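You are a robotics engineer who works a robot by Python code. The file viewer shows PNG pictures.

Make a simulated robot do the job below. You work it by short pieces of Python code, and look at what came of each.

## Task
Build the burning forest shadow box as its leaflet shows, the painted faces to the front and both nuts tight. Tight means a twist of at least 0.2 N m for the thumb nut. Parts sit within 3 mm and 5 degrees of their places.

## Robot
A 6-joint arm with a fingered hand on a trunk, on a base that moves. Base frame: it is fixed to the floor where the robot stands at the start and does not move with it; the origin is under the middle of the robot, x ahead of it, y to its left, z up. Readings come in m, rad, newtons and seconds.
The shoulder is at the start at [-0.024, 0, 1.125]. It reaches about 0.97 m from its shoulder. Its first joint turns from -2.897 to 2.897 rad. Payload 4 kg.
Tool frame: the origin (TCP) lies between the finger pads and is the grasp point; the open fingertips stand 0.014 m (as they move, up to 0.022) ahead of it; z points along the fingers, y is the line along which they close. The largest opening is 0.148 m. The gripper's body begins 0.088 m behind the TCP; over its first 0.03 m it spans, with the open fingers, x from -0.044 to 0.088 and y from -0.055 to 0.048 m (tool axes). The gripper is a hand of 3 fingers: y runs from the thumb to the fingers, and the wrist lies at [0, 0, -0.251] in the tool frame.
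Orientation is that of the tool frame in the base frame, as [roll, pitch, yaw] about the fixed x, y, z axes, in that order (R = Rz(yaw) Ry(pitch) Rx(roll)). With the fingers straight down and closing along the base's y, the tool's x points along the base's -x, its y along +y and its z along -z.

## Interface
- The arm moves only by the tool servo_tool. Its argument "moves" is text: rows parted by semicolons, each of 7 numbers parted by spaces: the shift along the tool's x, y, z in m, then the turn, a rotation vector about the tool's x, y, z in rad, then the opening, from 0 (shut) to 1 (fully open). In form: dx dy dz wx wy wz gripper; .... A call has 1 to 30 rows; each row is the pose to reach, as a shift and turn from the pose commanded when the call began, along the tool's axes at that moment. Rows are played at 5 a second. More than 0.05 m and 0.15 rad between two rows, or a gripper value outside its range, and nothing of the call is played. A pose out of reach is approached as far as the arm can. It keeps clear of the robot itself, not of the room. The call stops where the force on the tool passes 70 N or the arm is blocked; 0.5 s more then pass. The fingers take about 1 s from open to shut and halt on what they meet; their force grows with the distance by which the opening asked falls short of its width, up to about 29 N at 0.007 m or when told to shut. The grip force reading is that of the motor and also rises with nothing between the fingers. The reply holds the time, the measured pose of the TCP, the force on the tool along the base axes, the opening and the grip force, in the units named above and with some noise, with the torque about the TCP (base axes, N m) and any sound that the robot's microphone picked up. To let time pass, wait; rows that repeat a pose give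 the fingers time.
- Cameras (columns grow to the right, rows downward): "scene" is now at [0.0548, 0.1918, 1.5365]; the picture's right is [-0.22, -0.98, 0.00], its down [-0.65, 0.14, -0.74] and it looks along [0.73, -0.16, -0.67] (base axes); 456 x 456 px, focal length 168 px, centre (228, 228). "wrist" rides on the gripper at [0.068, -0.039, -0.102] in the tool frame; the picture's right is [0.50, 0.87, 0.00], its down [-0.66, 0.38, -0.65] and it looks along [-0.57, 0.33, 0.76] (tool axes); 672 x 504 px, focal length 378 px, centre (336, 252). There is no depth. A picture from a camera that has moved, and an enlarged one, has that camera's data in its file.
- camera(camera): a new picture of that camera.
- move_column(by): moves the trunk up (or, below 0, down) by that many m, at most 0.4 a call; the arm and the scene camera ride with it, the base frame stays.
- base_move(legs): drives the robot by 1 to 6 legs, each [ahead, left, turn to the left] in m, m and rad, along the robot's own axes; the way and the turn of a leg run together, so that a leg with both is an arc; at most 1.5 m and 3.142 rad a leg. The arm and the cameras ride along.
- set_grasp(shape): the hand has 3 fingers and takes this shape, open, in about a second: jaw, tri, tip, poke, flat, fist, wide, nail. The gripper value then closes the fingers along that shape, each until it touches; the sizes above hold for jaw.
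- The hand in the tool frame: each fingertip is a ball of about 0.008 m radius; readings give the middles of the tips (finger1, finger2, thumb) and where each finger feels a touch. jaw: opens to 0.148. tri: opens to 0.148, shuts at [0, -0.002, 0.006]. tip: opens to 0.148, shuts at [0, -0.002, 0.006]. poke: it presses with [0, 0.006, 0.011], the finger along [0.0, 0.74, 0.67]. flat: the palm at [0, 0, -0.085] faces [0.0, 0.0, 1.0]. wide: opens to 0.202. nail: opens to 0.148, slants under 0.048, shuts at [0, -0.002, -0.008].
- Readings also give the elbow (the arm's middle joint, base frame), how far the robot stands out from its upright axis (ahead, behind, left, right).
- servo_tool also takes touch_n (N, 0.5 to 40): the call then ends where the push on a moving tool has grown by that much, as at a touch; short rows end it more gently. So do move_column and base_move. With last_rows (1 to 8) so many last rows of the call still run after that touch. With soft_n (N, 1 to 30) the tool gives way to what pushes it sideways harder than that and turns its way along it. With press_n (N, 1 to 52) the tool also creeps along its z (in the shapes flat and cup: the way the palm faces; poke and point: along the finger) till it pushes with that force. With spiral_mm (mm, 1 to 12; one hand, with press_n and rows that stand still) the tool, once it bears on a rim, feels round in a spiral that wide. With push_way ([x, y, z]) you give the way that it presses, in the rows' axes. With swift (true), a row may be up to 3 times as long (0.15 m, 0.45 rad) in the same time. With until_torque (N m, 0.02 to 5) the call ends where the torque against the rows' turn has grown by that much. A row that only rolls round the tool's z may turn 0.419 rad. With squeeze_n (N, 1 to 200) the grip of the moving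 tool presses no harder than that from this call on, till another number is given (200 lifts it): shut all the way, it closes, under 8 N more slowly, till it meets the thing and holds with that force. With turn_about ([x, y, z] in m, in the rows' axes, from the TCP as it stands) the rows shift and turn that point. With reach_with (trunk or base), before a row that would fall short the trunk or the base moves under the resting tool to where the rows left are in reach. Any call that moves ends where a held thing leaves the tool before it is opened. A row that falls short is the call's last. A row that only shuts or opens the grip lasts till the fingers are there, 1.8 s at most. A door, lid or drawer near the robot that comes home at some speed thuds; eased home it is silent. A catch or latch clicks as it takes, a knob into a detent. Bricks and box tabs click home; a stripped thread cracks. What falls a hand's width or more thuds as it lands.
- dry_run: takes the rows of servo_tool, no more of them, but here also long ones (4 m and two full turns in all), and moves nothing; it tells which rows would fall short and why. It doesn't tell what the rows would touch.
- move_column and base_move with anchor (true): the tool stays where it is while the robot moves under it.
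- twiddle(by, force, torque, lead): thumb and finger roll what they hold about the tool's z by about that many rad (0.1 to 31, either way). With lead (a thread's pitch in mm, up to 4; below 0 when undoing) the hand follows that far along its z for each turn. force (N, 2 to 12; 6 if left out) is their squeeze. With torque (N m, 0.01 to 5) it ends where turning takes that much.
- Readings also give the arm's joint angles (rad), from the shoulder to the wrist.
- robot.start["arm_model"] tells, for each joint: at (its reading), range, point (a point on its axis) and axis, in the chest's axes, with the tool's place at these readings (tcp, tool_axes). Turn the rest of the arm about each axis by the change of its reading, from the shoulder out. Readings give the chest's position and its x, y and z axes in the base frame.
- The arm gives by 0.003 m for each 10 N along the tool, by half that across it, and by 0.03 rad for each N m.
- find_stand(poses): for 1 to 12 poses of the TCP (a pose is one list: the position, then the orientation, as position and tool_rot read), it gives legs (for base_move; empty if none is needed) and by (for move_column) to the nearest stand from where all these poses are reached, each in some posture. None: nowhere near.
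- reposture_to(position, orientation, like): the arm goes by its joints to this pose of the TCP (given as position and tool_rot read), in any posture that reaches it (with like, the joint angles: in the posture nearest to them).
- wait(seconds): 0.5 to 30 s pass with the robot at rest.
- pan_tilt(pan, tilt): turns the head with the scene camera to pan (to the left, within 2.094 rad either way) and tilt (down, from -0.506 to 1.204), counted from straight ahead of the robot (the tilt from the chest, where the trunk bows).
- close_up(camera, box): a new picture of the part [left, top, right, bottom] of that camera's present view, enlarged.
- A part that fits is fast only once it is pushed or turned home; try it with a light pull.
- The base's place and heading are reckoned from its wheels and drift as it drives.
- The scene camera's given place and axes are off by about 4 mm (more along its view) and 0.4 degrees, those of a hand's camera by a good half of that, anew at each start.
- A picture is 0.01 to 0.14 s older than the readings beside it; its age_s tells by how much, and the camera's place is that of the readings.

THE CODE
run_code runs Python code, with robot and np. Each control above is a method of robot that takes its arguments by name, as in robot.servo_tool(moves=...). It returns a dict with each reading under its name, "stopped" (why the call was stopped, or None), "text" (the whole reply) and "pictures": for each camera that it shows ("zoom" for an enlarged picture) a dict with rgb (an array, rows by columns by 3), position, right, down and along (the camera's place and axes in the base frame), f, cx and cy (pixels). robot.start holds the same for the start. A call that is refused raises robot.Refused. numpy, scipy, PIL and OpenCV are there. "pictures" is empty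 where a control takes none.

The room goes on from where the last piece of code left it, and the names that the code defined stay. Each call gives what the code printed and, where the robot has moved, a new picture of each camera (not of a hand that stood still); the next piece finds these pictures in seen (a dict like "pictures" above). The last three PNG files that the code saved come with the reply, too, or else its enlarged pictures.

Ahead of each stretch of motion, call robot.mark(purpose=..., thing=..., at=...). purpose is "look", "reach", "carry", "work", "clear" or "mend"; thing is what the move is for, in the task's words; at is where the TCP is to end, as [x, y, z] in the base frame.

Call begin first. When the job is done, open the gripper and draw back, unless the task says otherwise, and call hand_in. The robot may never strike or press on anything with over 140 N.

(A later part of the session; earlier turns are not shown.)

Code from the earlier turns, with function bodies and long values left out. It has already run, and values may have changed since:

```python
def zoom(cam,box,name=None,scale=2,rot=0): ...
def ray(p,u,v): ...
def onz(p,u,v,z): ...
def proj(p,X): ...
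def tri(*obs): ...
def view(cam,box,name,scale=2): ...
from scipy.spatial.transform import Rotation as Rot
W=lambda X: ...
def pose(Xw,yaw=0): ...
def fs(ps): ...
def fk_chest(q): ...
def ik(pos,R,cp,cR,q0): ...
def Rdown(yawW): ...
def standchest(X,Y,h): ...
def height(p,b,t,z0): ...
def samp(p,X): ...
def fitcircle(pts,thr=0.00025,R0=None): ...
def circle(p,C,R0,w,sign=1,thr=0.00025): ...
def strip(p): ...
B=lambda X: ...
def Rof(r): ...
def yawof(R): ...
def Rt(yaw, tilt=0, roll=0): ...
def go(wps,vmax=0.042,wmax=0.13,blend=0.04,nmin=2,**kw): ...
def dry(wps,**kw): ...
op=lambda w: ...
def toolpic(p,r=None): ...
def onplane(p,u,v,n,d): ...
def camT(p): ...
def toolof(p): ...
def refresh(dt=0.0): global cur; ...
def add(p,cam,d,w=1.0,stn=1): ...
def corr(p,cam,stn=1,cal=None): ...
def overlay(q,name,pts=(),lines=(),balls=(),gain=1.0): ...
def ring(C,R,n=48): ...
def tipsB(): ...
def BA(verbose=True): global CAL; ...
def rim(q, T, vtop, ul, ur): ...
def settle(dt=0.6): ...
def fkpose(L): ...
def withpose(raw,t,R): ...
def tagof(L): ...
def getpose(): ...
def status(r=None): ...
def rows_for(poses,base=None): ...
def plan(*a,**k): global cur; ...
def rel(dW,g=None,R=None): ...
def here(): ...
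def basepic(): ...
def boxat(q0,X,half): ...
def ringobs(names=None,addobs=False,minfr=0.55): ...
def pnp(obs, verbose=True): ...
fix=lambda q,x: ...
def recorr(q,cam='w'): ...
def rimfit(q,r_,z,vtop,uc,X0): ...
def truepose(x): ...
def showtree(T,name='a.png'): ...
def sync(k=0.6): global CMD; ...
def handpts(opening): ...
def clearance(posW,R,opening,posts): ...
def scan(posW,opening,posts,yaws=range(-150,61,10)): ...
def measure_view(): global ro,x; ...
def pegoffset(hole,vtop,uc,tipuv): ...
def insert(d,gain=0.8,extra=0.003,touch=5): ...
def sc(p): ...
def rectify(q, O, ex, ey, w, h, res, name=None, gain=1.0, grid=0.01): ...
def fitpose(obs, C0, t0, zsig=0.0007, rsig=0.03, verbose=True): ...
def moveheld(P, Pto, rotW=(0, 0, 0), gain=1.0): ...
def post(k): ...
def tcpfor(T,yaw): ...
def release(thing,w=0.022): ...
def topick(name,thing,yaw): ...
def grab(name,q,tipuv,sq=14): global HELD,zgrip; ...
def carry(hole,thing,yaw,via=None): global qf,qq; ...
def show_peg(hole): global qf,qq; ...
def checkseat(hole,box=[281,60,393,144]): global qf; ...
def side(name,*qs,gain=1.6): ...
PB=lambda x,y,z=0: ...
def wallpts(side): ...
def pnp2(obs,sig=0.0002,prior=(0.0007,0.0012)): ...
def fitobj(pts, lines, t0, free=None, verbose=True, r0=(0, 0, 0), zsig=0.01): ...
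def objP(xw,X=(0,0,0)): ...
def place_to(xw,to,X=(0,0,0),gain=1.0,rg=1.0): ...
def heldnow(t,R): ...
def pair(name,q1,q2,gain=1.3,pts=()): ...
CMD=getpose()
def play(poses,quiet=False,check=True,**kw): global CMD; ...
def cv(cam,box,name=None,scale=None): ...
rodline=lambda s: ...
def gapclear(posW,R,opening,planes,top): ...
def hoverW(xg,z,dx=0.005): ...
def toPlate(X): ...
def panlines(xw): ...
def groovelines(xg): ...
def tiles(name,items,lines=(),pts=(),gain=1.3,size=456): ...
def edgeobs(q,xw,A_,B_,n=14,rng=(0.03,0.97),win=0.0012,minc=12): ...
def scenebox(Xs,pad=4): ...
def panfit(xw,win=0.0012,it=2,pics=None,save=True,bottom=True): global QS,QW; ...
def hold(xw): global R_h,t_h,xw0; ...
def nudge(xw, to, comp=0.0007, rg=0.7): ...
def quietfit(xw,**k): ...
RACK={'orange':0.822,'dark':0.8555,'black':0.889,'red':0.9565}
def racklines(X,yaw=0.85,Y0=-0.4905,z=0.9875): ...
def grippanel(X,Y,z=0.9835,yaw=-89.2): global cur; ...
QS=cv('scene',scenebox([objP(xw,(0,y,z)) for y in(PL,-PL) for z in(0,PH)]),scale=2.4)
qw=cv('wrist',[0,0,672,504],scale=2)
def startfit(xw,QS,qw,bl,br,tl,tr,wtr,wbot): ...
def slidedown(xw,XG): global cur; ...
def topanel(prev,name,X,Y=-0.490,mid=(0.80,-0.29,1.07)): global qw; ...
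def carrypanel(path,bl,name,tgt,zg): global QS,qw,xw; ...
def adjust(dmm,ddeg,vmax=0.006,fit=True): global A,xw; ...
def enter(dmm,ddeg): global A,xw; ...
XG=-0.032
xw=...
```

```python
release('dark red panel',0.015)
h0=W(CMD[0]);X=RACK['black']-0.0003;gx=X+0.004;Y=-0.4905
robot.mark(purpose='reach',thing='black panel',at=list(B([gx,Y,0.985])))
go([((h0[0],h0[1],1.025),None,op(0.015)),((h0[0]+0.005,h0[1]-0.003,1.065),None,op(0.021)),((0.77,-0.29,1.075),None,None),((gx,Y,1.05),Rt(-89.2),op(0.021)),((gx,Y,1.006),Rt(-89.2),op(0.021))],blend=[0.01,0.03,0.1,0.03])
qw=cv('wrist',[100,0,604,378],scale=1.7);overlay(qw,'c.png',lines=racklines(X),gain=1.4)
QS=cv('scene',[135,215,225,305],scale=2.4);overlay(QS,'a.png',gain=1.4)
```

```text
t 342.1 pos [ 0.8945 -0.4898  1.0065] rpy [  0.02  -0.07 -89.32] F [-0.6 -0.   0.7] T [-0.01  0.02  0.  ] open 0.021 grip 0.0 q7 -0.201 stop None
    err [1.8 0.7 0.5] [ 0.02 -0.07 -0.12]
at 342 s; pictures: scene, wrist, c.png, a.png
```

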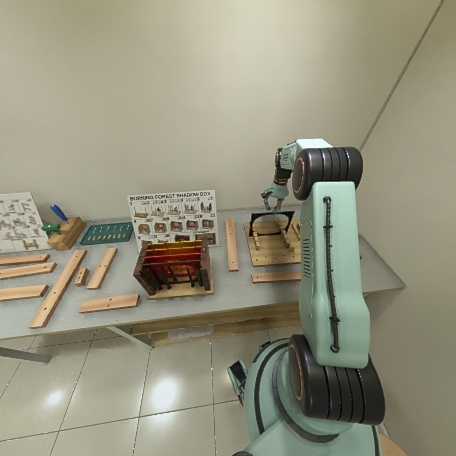

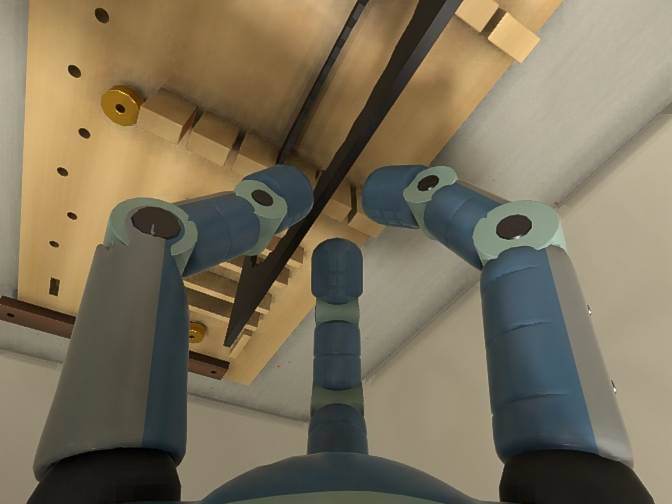

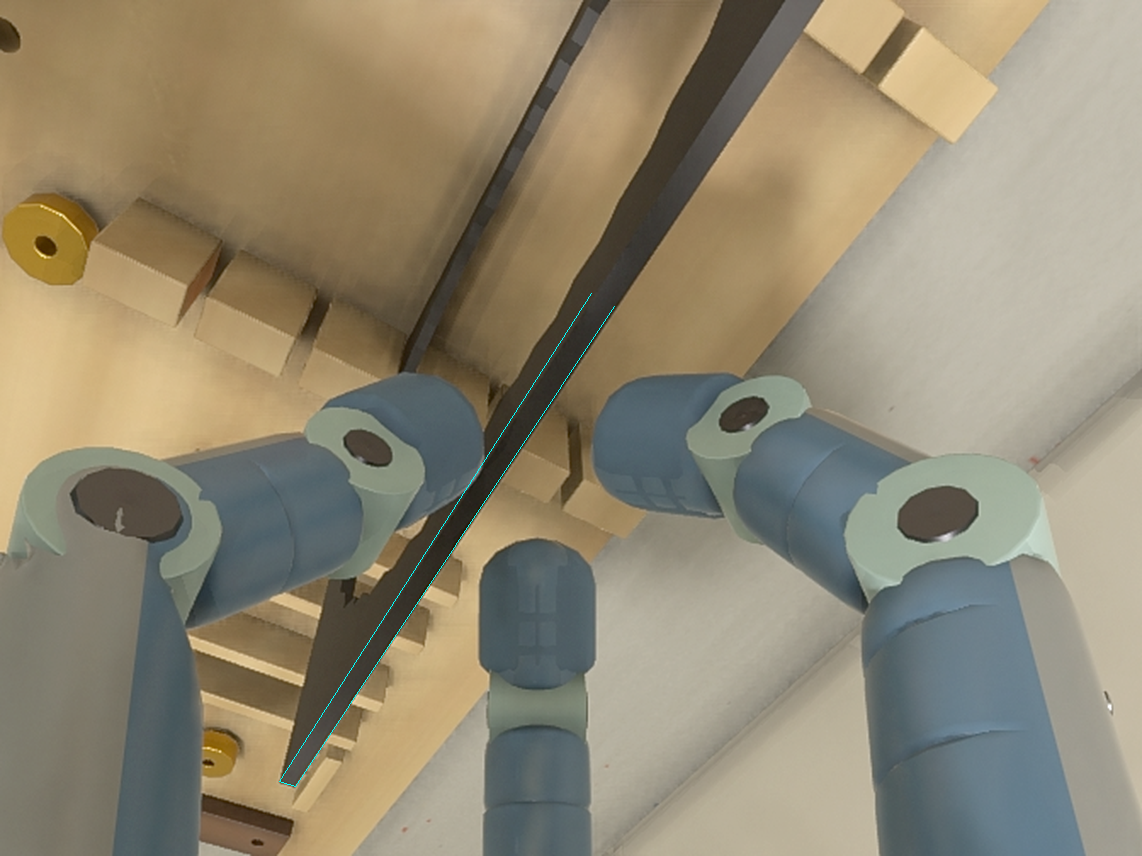

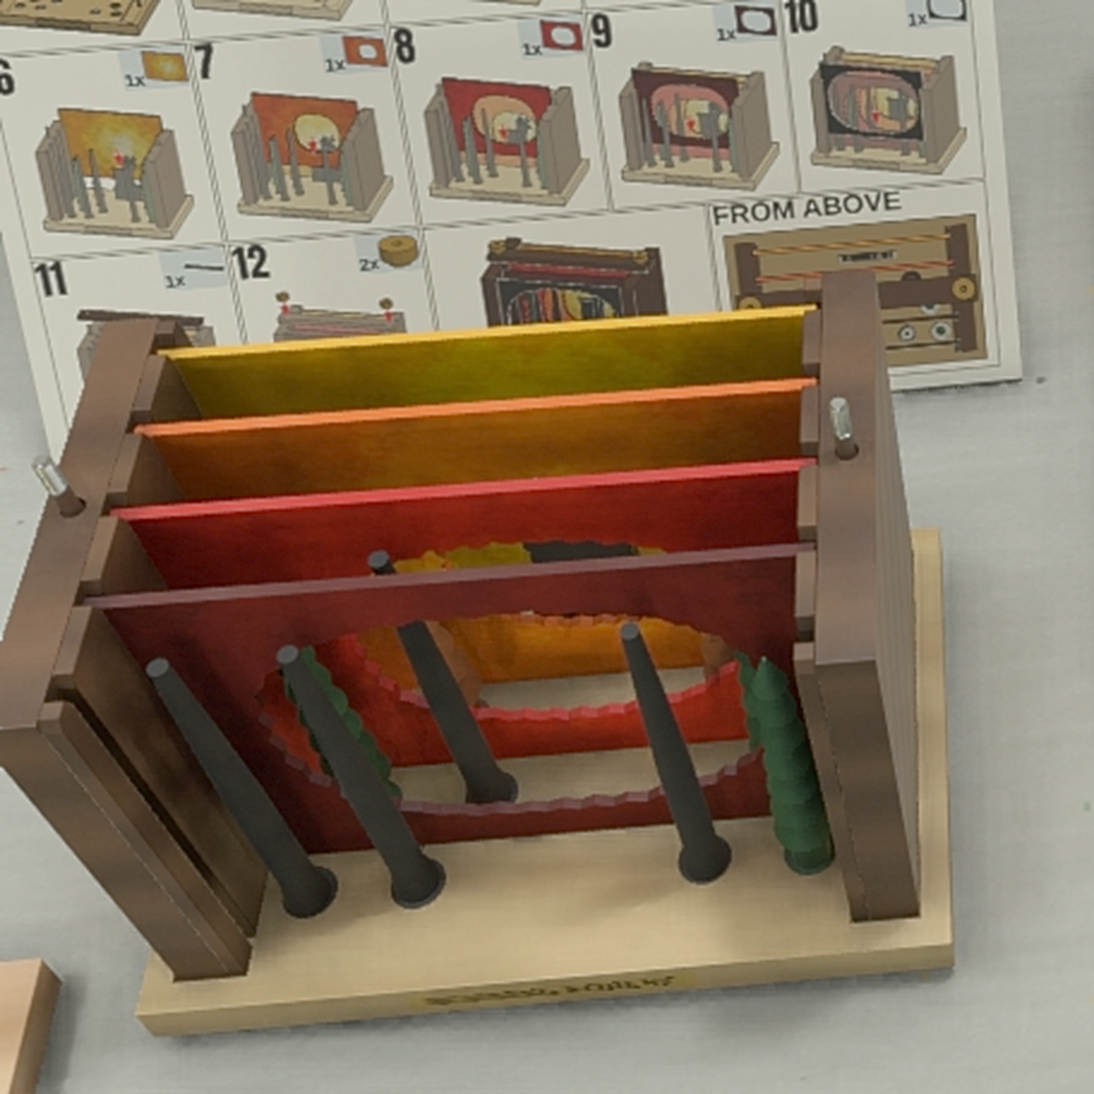

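```python
n=B([1,0,0])
for uv in [(555,320),(600,240),(520,370),(500,400),(645,155),(438,515)]:
    print(uv,W(onplane(qw,*uv,n,0.8869)).round(4))
q=cv('scene',[240,195,300,255],'a.png',scale=2)
for xg_ in(-0.064,):
    tg=hoverW(xg_,1.177,dx=0.004)
    dry([((0.893,-0.49,1.04),Rt(-89.2),0),((0.81,-0.46,1.16),None,0),((0.745,-0.33,1.21),None,0),((0.69,-0.19,1.21),None,0),((tg[0],tg[1],1.21),Rt(-89.6),0),(tg,Rt(-89.6),0),((tg[0],tg[1],0.99),Rt(-89.6),0)],vmax=0.035,blend=[0.012,0.05,0.06,0.06,0.005,0.005])
```

```text
(555, 320) [ 0.8869 -0.4715  0.975 ]
(600, 240) [ 0.8869 -0.4577  0.9715]
(520, 370) [ 0.8869 -0.4831  0.9733]
(500, 400) [ 0.8869 -0.4903  0.9729]
(645, 155) [ 0.8869 -0.4446  0.9665]
(438, 515) [ 0.8869 -0.5139  0.9804]
27 rows: every row is in reach
fingertips at the last pose, as now bent (base frame): [[0.596, 0.138, 0.982], [0.605, 0.107, 0.982], [0.573, 0.115, 0.982]]
at 342 s; pictures: scene, wrist, a.png
```

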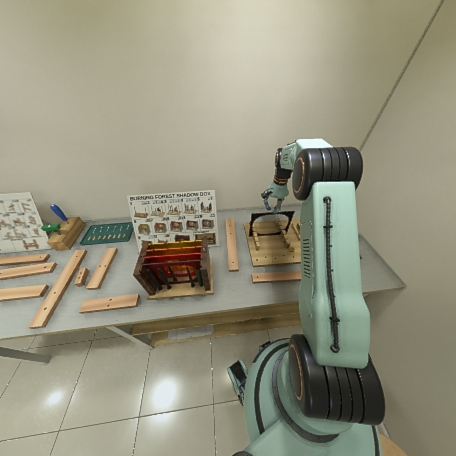

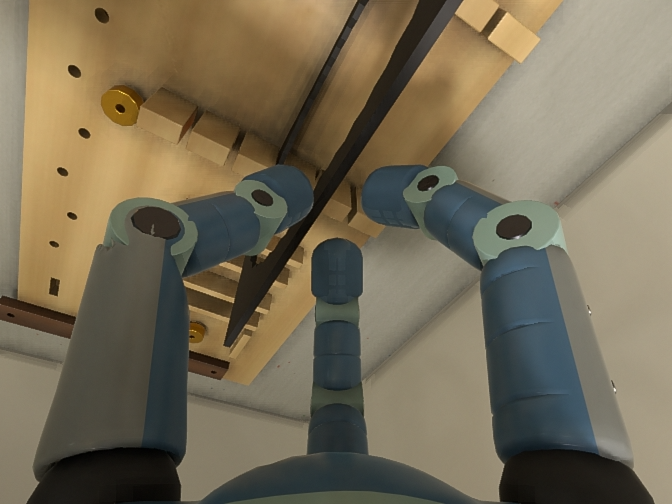

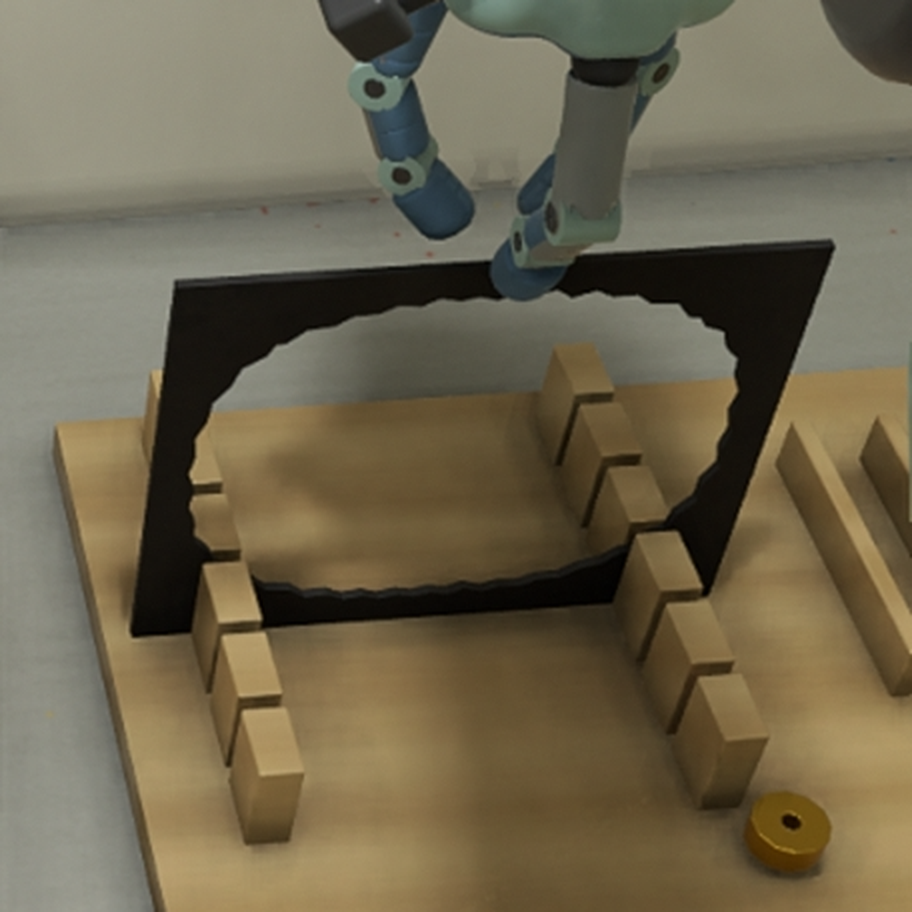

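```python
sync(0.6)
ok=grippanel(0.8927,-0.4902,z=0.9858)
XG=-0.064
h0=W(CMD[0]);hh=here();zg=hh[2];dyg=hh[1]+0.4895;print(dyg)
tgt=hoverW(XG,1.178,dx=0.004)+[0,dyg+0.0008,0]
path=[((h0[0],h0[1],1.04),Rt(-89.2),0),((0.81,-0.46,1.16),None,0),((0.745,-0.33,1.21),None,0),((0.69,-0.19,1.212),None,0),((tgt[0],tgt[1],1.212),Rt(-89.5),0),(tgt,Rt(-89.5),0)]
bl=[0.012,0.05,0.06,0.06,0.02]
dry(path,vmax=0.035,blend=bl)
q=cv('wrist',[220,100,460,300],'w.png')
```

```text
t 343.5 pos [ 0.8922 -0.4908  0.9849] rpy [ -0.08  -0.05 -89.39] F [-0.1 -0.8  0.6] T [0.01 0.02 0.01] open 0.021 grip 0.1 q7 -0.204 stop None
    err [-0.5 -0.6 -0.9] [-0.08 -0.05 -0.19]
t 344.6 pos [ 0.8925 -0.4908  0.9862] rpy [  0.03  -0.07 -89.27] F [ 0.5 -0.4  0.5] T [-0.03  0.05  0.  ] open 0.0025 grip 24.4 q7 -0.206 stop None
    ['mean force: [-0.01, 0.11, -0.03]', 'touch: [[0.0043, 0.0015, 0.005], [-0.0034, 0.0022, 0.0047], [0.0001, -0.0058, 0.0056]]']
    err [-0.2 -0.6  0.4] [ 0.03 -0.07 -0.07]
grip 24.4 0.0025 [[0.0066, 0.0052, 0.0047], [-0.0059, 0.0047, 0.0047], [-0.0006, -0.0104, 0.0059]]
-0.0012979706936587787
22 rows: every row is in reach
fingertips at the last pose, as now bent (base frame): [[0.594, 0.128, 1.171], [0.597, 0.116, 1.171], [0.581, 0.117, 1.17]]
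at 345 s; pictures: scene, wrist, w.png
```

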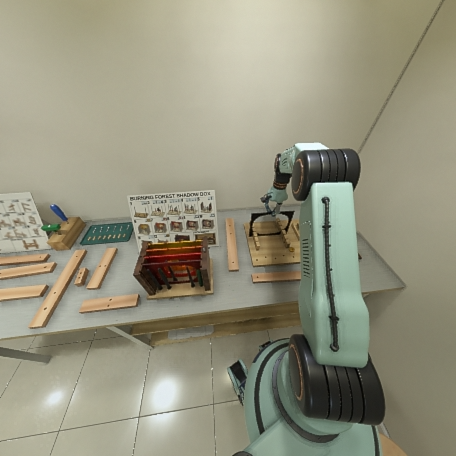

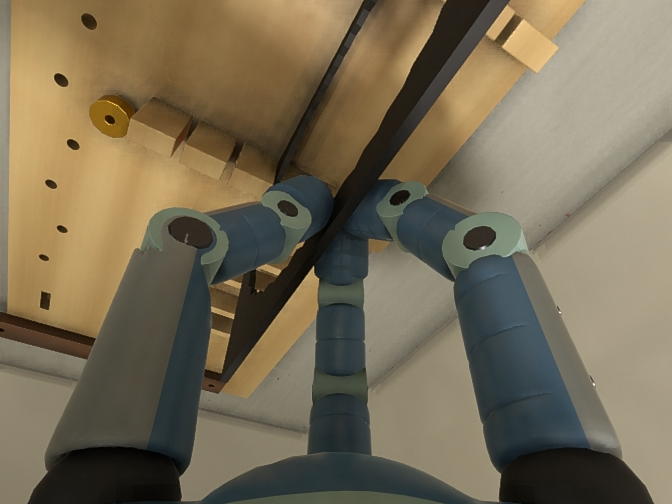

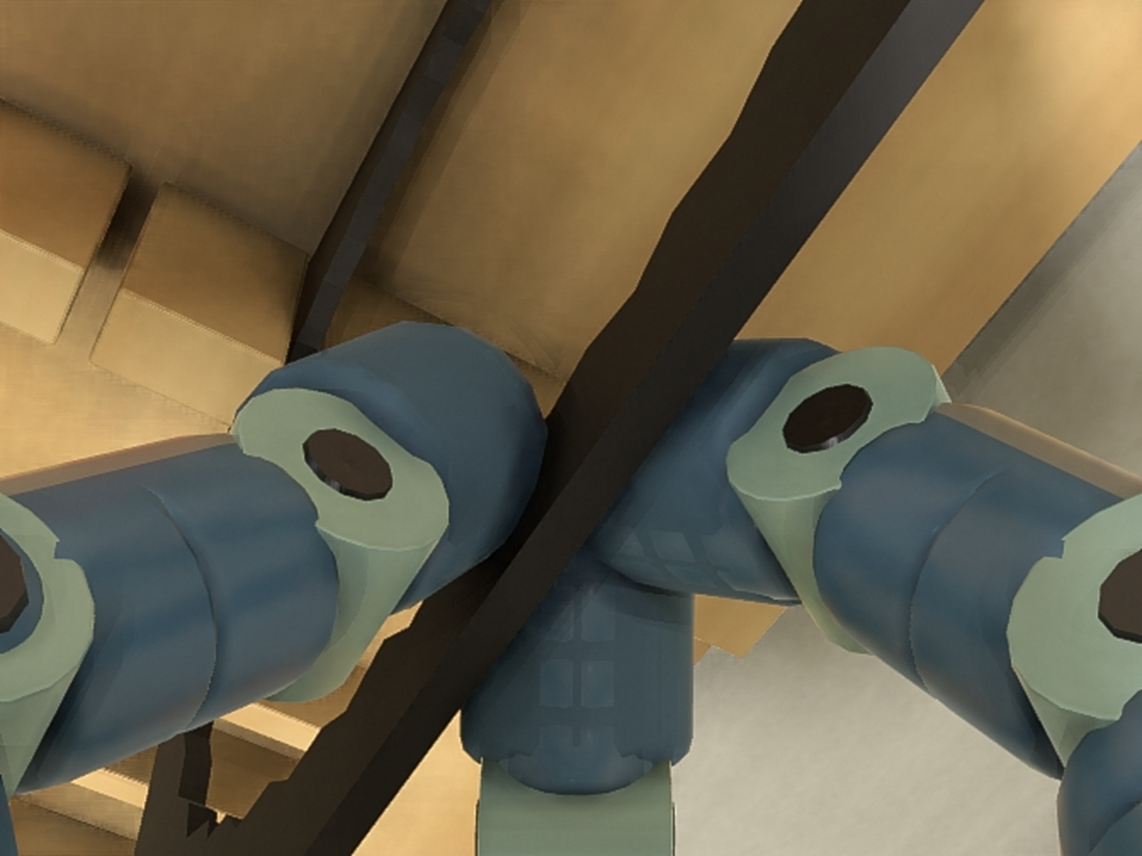

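```python
carrypanel(path,bl,'black panel',tgt,zg)
xw[1]-=dyg
overlay(QS,'a.png',lines=panlines(xw)+groovelines(XG),gain=1.6);overlay(qw,'c.png',lines=panlines(xw)+groovelines(XG),gain=1.6)
```

```text
26 [array([ 0.636, -0.095,  1.212]), array([ 0.62 , -0.066,  1.212]), array([ 0.609, -0.047,  1.212]), array([ 0.603, -0.037,  1.212]), array([ 0.603, -0.037,  1.205]), array([ 0.603, -0.037,  1.193]), array([ 0.603, -0.037,  1.183]), array([ 0.603, -0.037,  1.178])]
t 350.3 pos [ 0.6024 -0.0371  1.1768] rpy [ -0.13  -0.21 -89.22] F [ 0.2 -0.3 -0.9] T [ 0.01  0.04 -0.02] open 0.0027 grip 23.5 q7 0.89 stop None
    ['touch: [-, -, [0.0001, -0.0041, 0.0047]]']
    err [-1.   0.2 -1.2] [-0.13 -0.21  0.28]
at 350 s; pictures: scene, wrist, a.png, c.png
```

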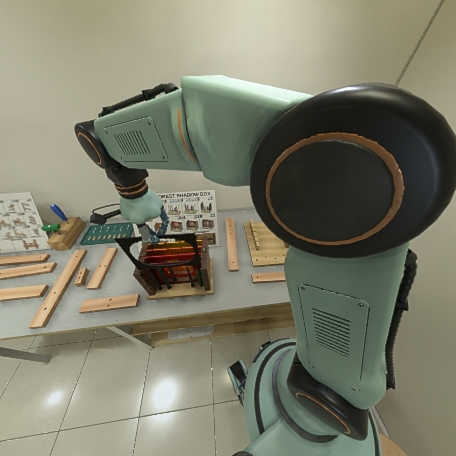

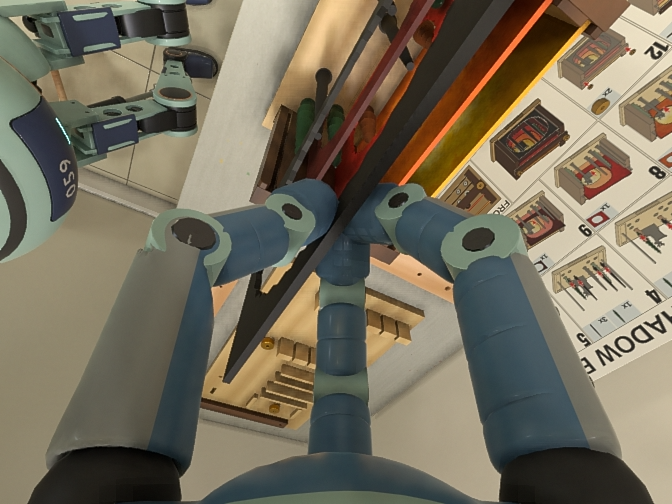

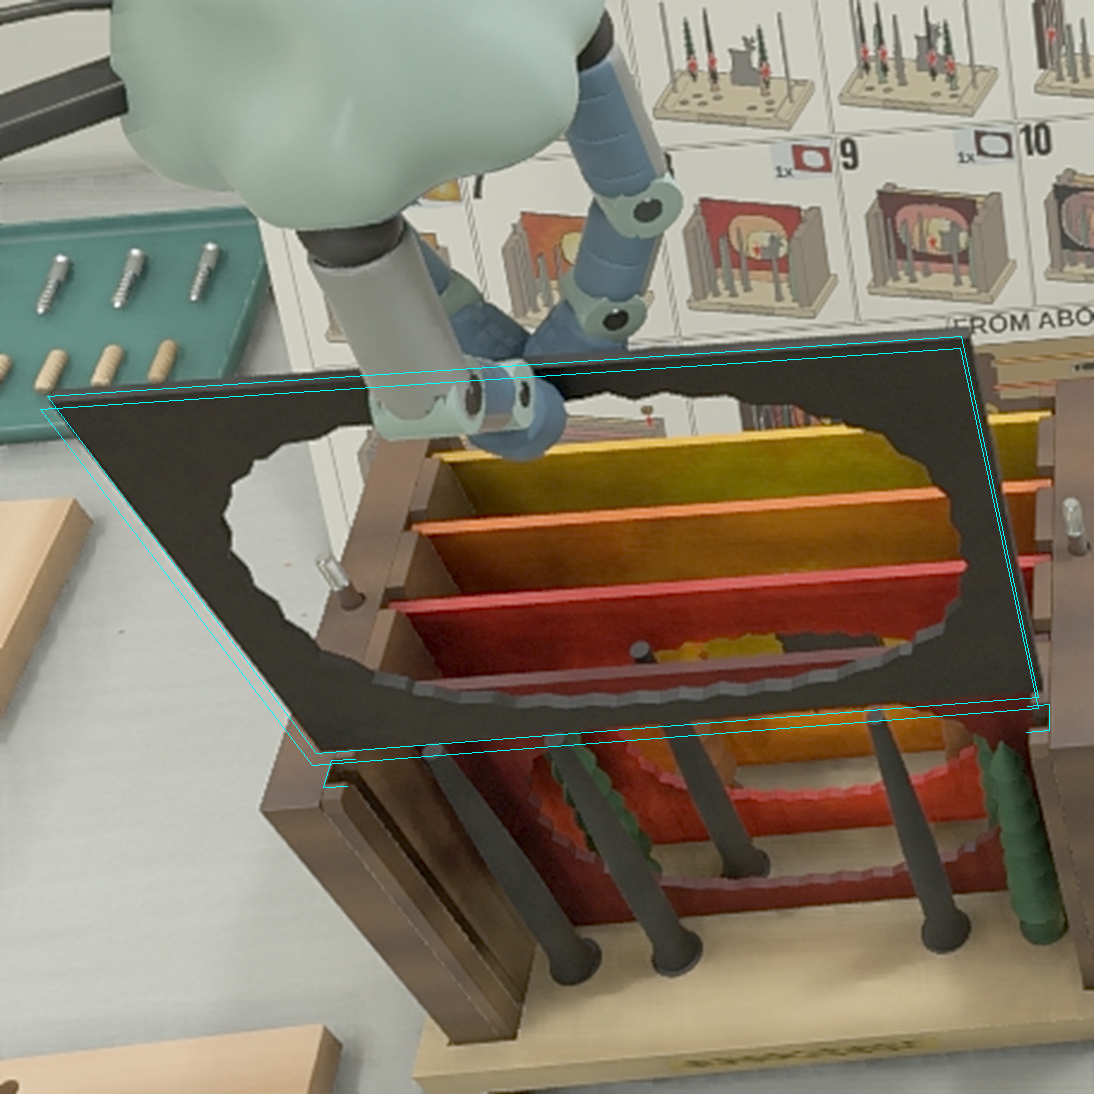

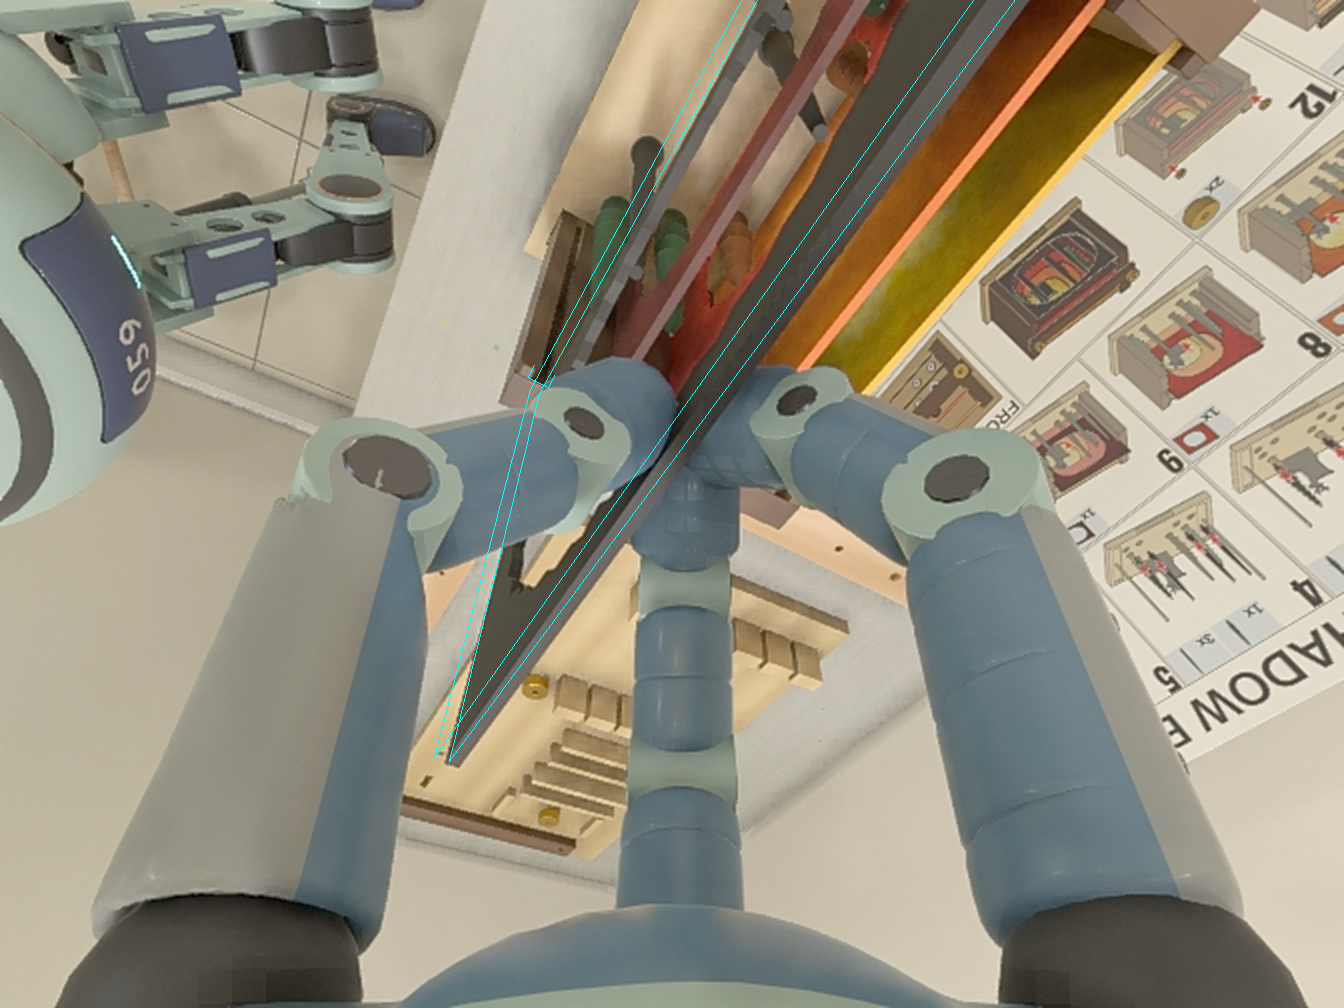

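```python
xw=startfit(xw,QS,qw,(321,753),(1042,697),(54,391),(969,331),(459,767),[(757,0),(662,180)])
xw=quietfit(xw,win=0.001)
```

```text
pose mm [-60.53  -0.1  184.4 ] deg [ 0.15 -0.8   0.25] +- [0.2  0.15 0.24] [0.08 0.09 0.09] 
res mm [-0.31  0.16  0.12 -0.42  0.48 -0.05 -0.18 -0.33 -0.34 -0.47 -0.42  0.67]
panel [-60.24  -0.56 185.71] [ 0.26 -1.    0.56] foot L [-61.3 109.2 186.2] R [ -59.2 -110.3  185.2]
at 350 s; pictures: a.png, c.png
```

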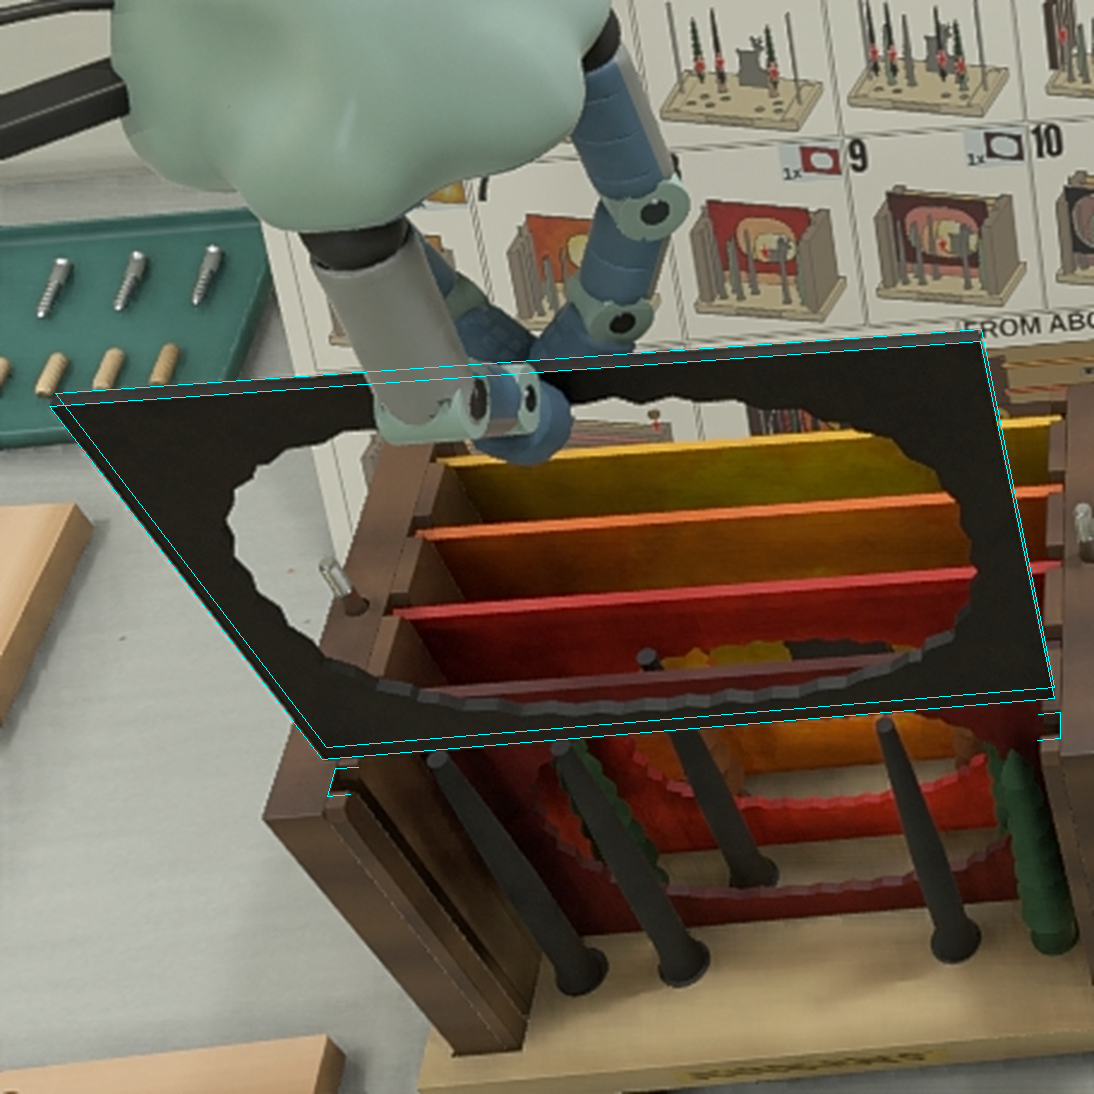

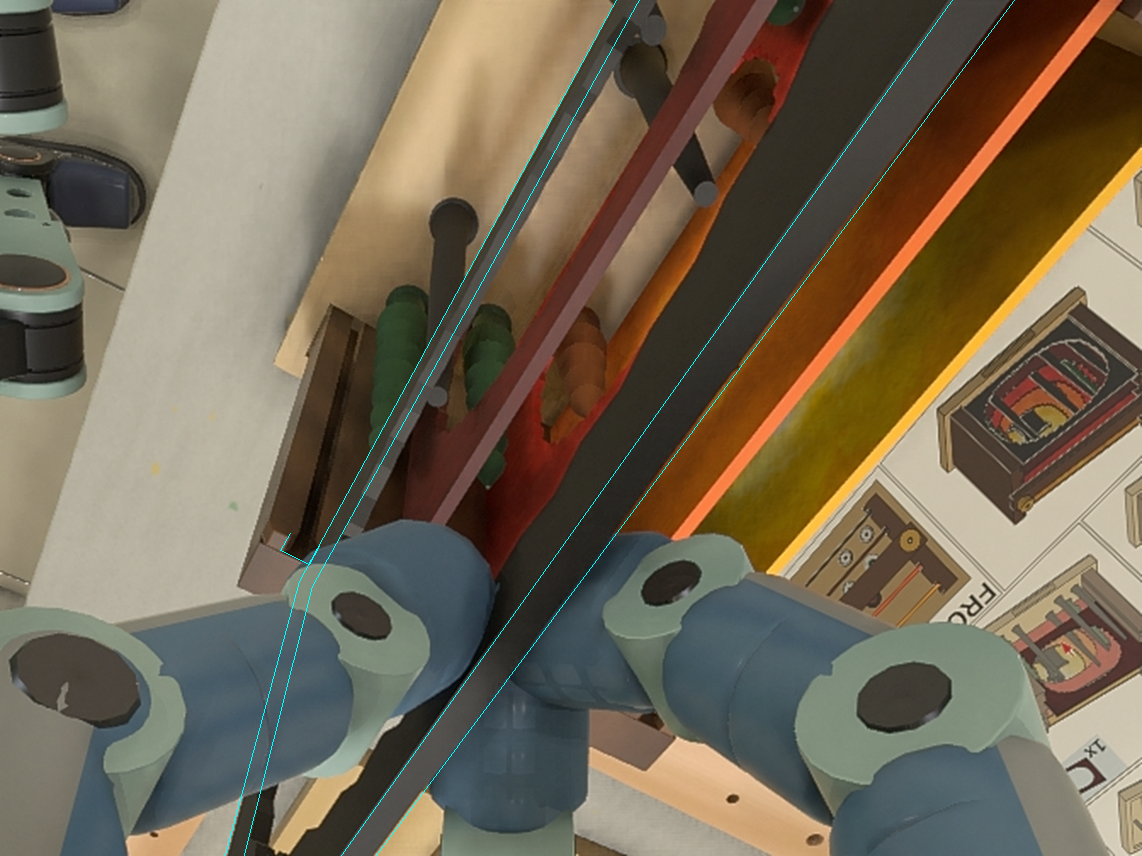

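```python
adjust([-1.0,1.1,-8.0],[-0.2,0.9,-0.4])
```

```text
t 351.3 pos [ 0.6015 -0.036   1.1686] rpy [ -0.94  -0.59 -89.48] F [ 0.3  0.7 -0.9] T [-0.02 -0.    0.01] open 0.0027 grip 24.0 q7 0.892 stop None
    ['touch: [-, -, [-0.0002, -0.0038, 0.0049]]']
    err [-0.8  0.2 -1.4] [-0.04 -0.4   0.42]
[-63.4   -0.51 177.55] [-0.13 -0.19  0.3 ]
panel [-63.23  -1.1  177.6 ] [-0.21 -0.23  0.26] foot L [-63.7 108.6 177.2] R [ -62.7 -110.8  178. ]
[(700, 700, 3), (700, 700, 3)]
at 351 s; pictures: scene, wrist, b.png
```

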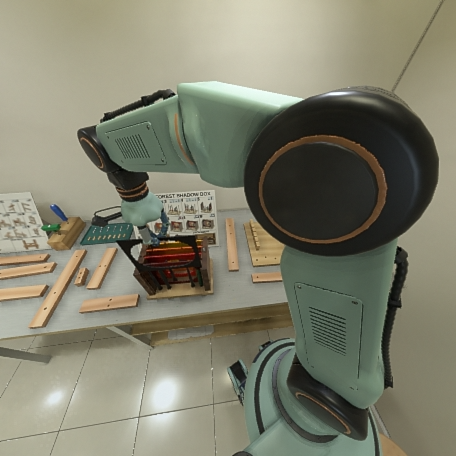

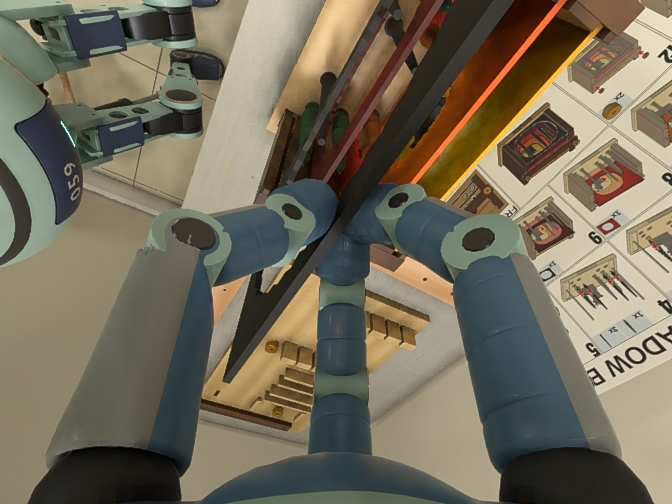

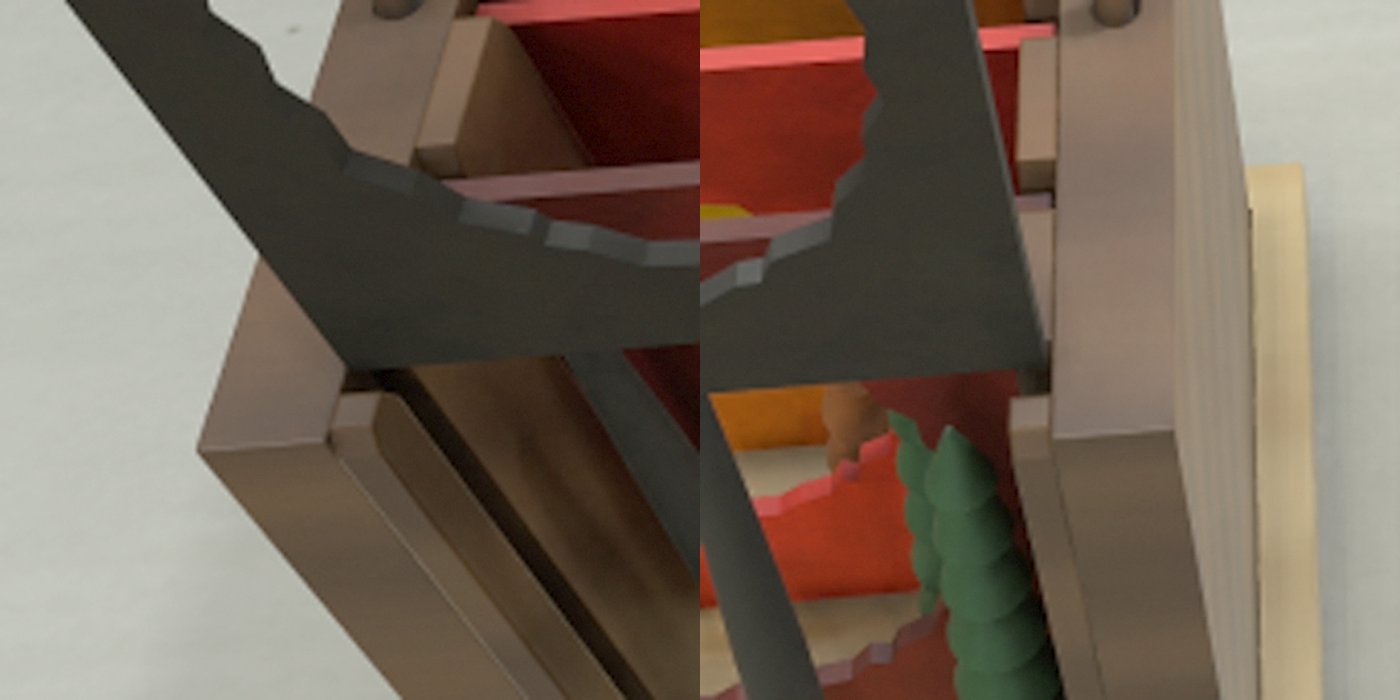

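```python
if enter([-0.1,0.3],[0.12,0.15,-0.15]): xw=slidedown(xw,XG)
```

```text
t 353.6 pos [ 0.6011 -0.036   1.1436] rpy [ -0.97  -0.58 -90.01] F [-0.7  0.3 -0.5] T [-0.01  0.    0.  ] open 0.0027 grip 24.2 q7 0.902 stop None
    ['touch: [-, -, [-0.0008, -0.0049, 0.0049]]']
    err [-1.1 -0.1 -1.4] [ 0.08 -0.5   0.04]
[-63.76  -1.02 152.55] [-0.19 -0.19 -0.26]
panel [-64.21  -1.43 153.47] [-0.07 -0.11 -0.07] foot L [-64.1 108.3 153.3] R [ -64.3 -111.2  153.6]
[(700, 700, 3), (700, 700, 3)]
at 354 s; pictures: scene, wrist, b.png
```

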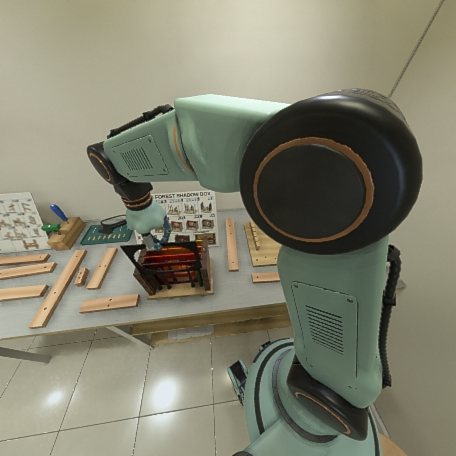

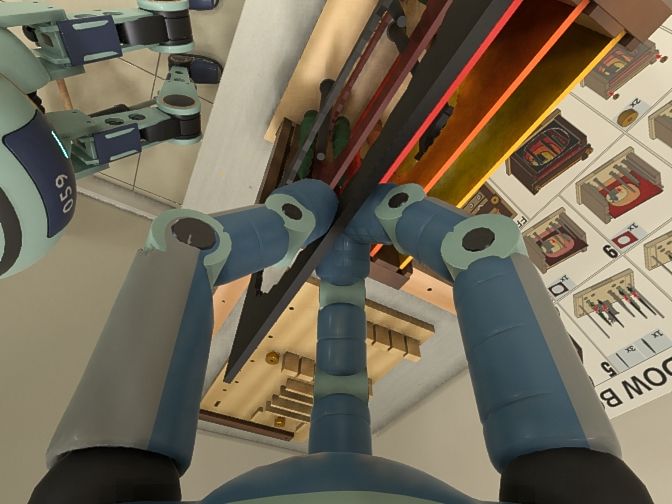

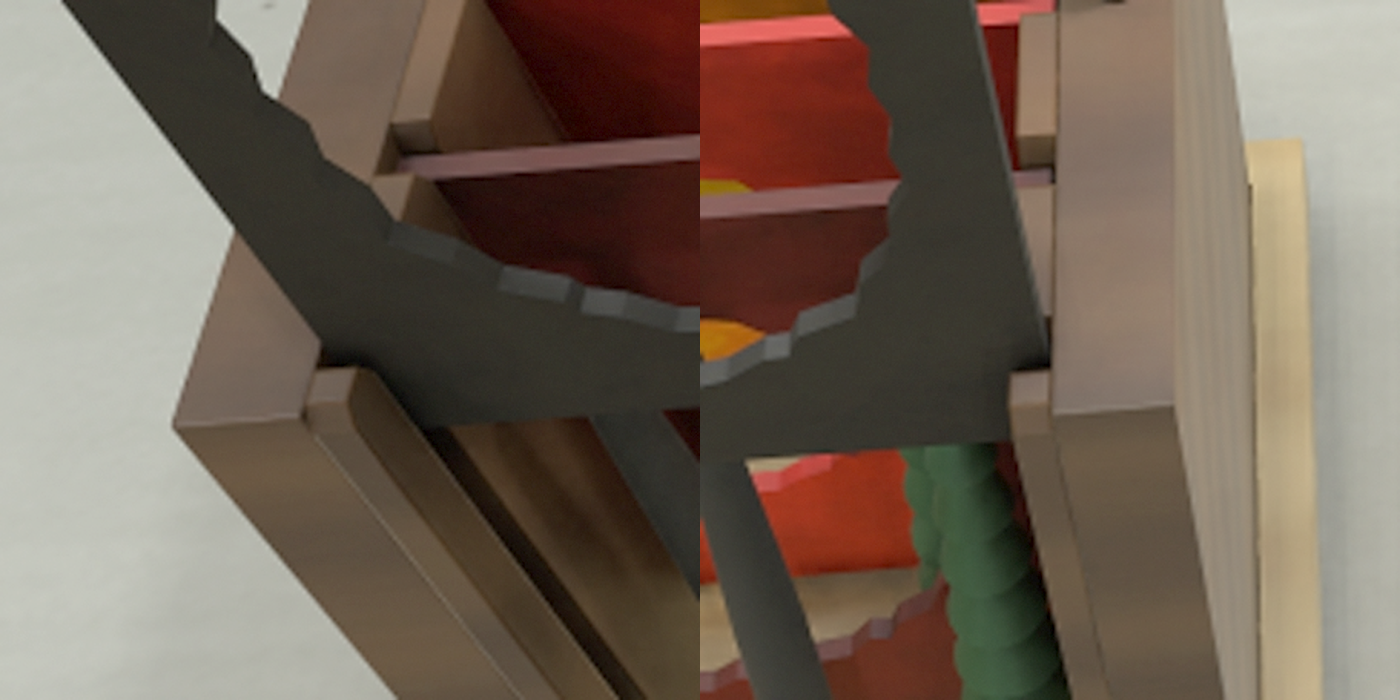

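```python
xw[1]=-0.0011
xw=slidedown(xw,XG)
```

```text
t 360.6 pos [ 0.6008 -0.0368  0.9921] rpy [ -1.    -0.22 -89.96] F [-0.2 -0.8  1.3] T [-0.03 -0.01  0.03] open 0.003 grip 23.8 q7 0.902 stop stopped in row 18: the force on the tool changed by as much as was asked; the commanded pose now lies on the row's line, as far along as the tool got
    ['touch: [-, -, [0.0003, -0.0036, 0.0044]]', "stopped in row 18: the force on the tool changed by as much as was asked; the commanded pose now lies on the row's line, as far along as the tool got"]
    err [0. 0. 0.] [0. 0. 0.]
[-64.64  -0.91   2.01] [ 0.28 -0.08 -0.02]
at 361 s; pictures: scene, wrist, a.png
```

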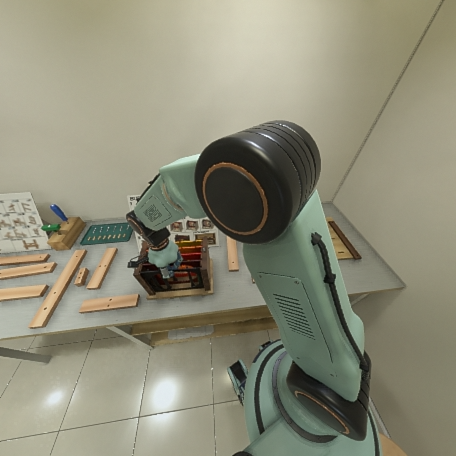

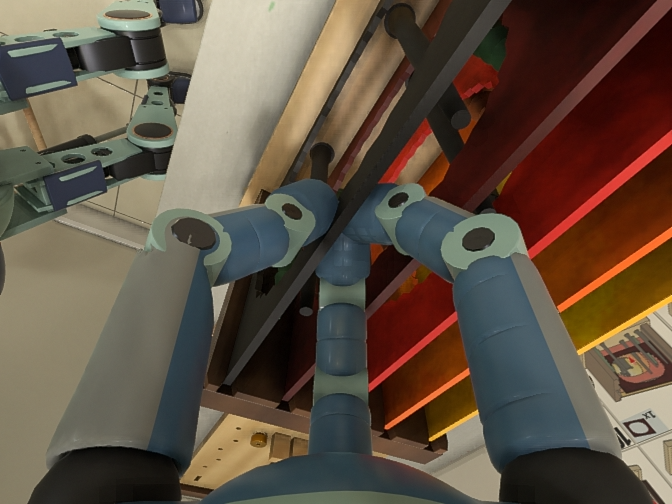

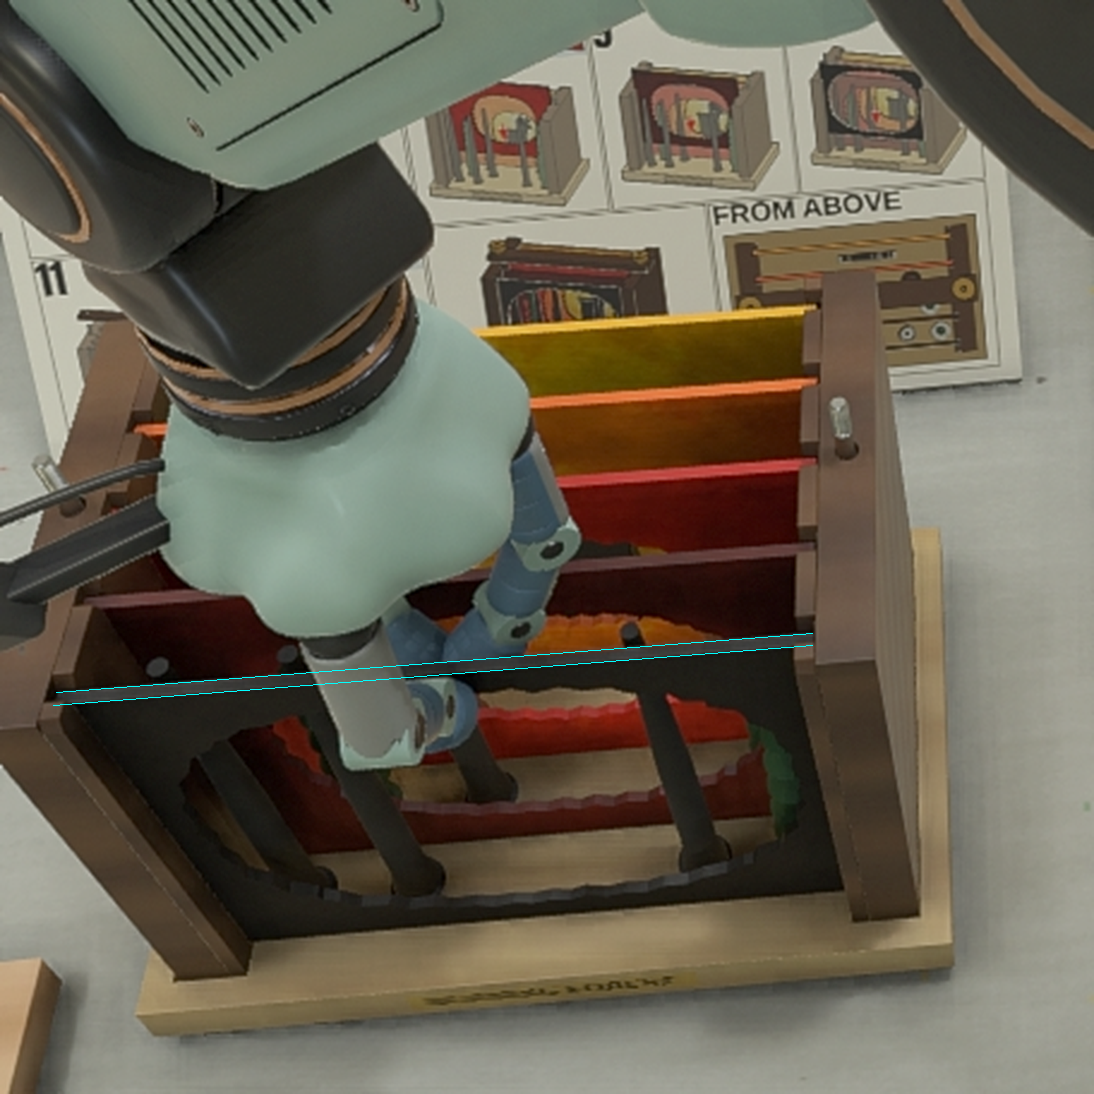

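```python
def poselist(pW,R): return list(map(float,np.r_[B(pW),Rot.from_matrix(R).as_euler('xyz')]))
P=[poselist((0.825,-0.9015,0.832),Rt(0)),poselist((0.825,-0.9015,0.90),Rt(0)),poselist((0.8905,-0.8301,0.836),Rt(-90)),poselist((0.8905,-0.8301,0.9),Rt(-90)),poselist((0.7688,-0.5874,0.833),Rt(-90)),poselist((0.662,0.0837,1.07),Rt(-90)),poselist((0.6644,-0.1562,1.07),Rt(-90))]
for sel in ([0,1],[2,3],[0,1,2,3,4,5,6]):
    r=robot.find_stand(poses=[P[i] for i in sel]);print(sel,r['text'])
for X in (0.825,0.80,0.78):
    dry([((0.6,-0.037,1.06),None,0.3),((0.76,-0.4,1.06),None,0.3),((X,-0.9015,0.9),Rt(0),0.3),((X,-0.9015,0.832),Rt(0),0.3)])
q=cv('scene',[300,205,380,285],'a.png',scale=2.4)
q0=cv('scene',[0,0,456,456],'s.png',scale=2.4)
```

```text
[0, 1] legs: None
by: None
[2, 3] legs: None
by: None
[0, 1, 2, 3, 4, 5, 6] legs: None
by: None
27 rows: would fall short: row 25, 26, 27 (row 25: the arm is stretched; short by 0.031 m and 0.035 rad; no clear posture reaches the last pose from here; it does with the base 0.0 m ahead and -0.1 to the left; it does with the tool turned by [-0.506, -0.14, 0.0] rad about the base axes; with reach_with the robot looks for a place from which the rows are in reach)
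fingertips at the last pose, as now bent (base frame): [[1.022, -0.654, 0.828], [1.032, -0.651, 0.827], [1.031, -0.665, 0.827]]
27 rows: every row is in reach
fingertips at the last pose, as now bent (base frame): [[0.998, -0.66, 0.828], [1.008, -0.657, 0.827], [1.007, -0.671, 0.827]]
27 rows: every row is in reach
fingertips at the last pose, as now bent (base frame): [[0.979, -0.665, 0.828], [0.988, -0.663, 0.827], [0.988, -0.676, 0.827]]
at 361 s; pictures: scene, wrist, a.png, s.png
```

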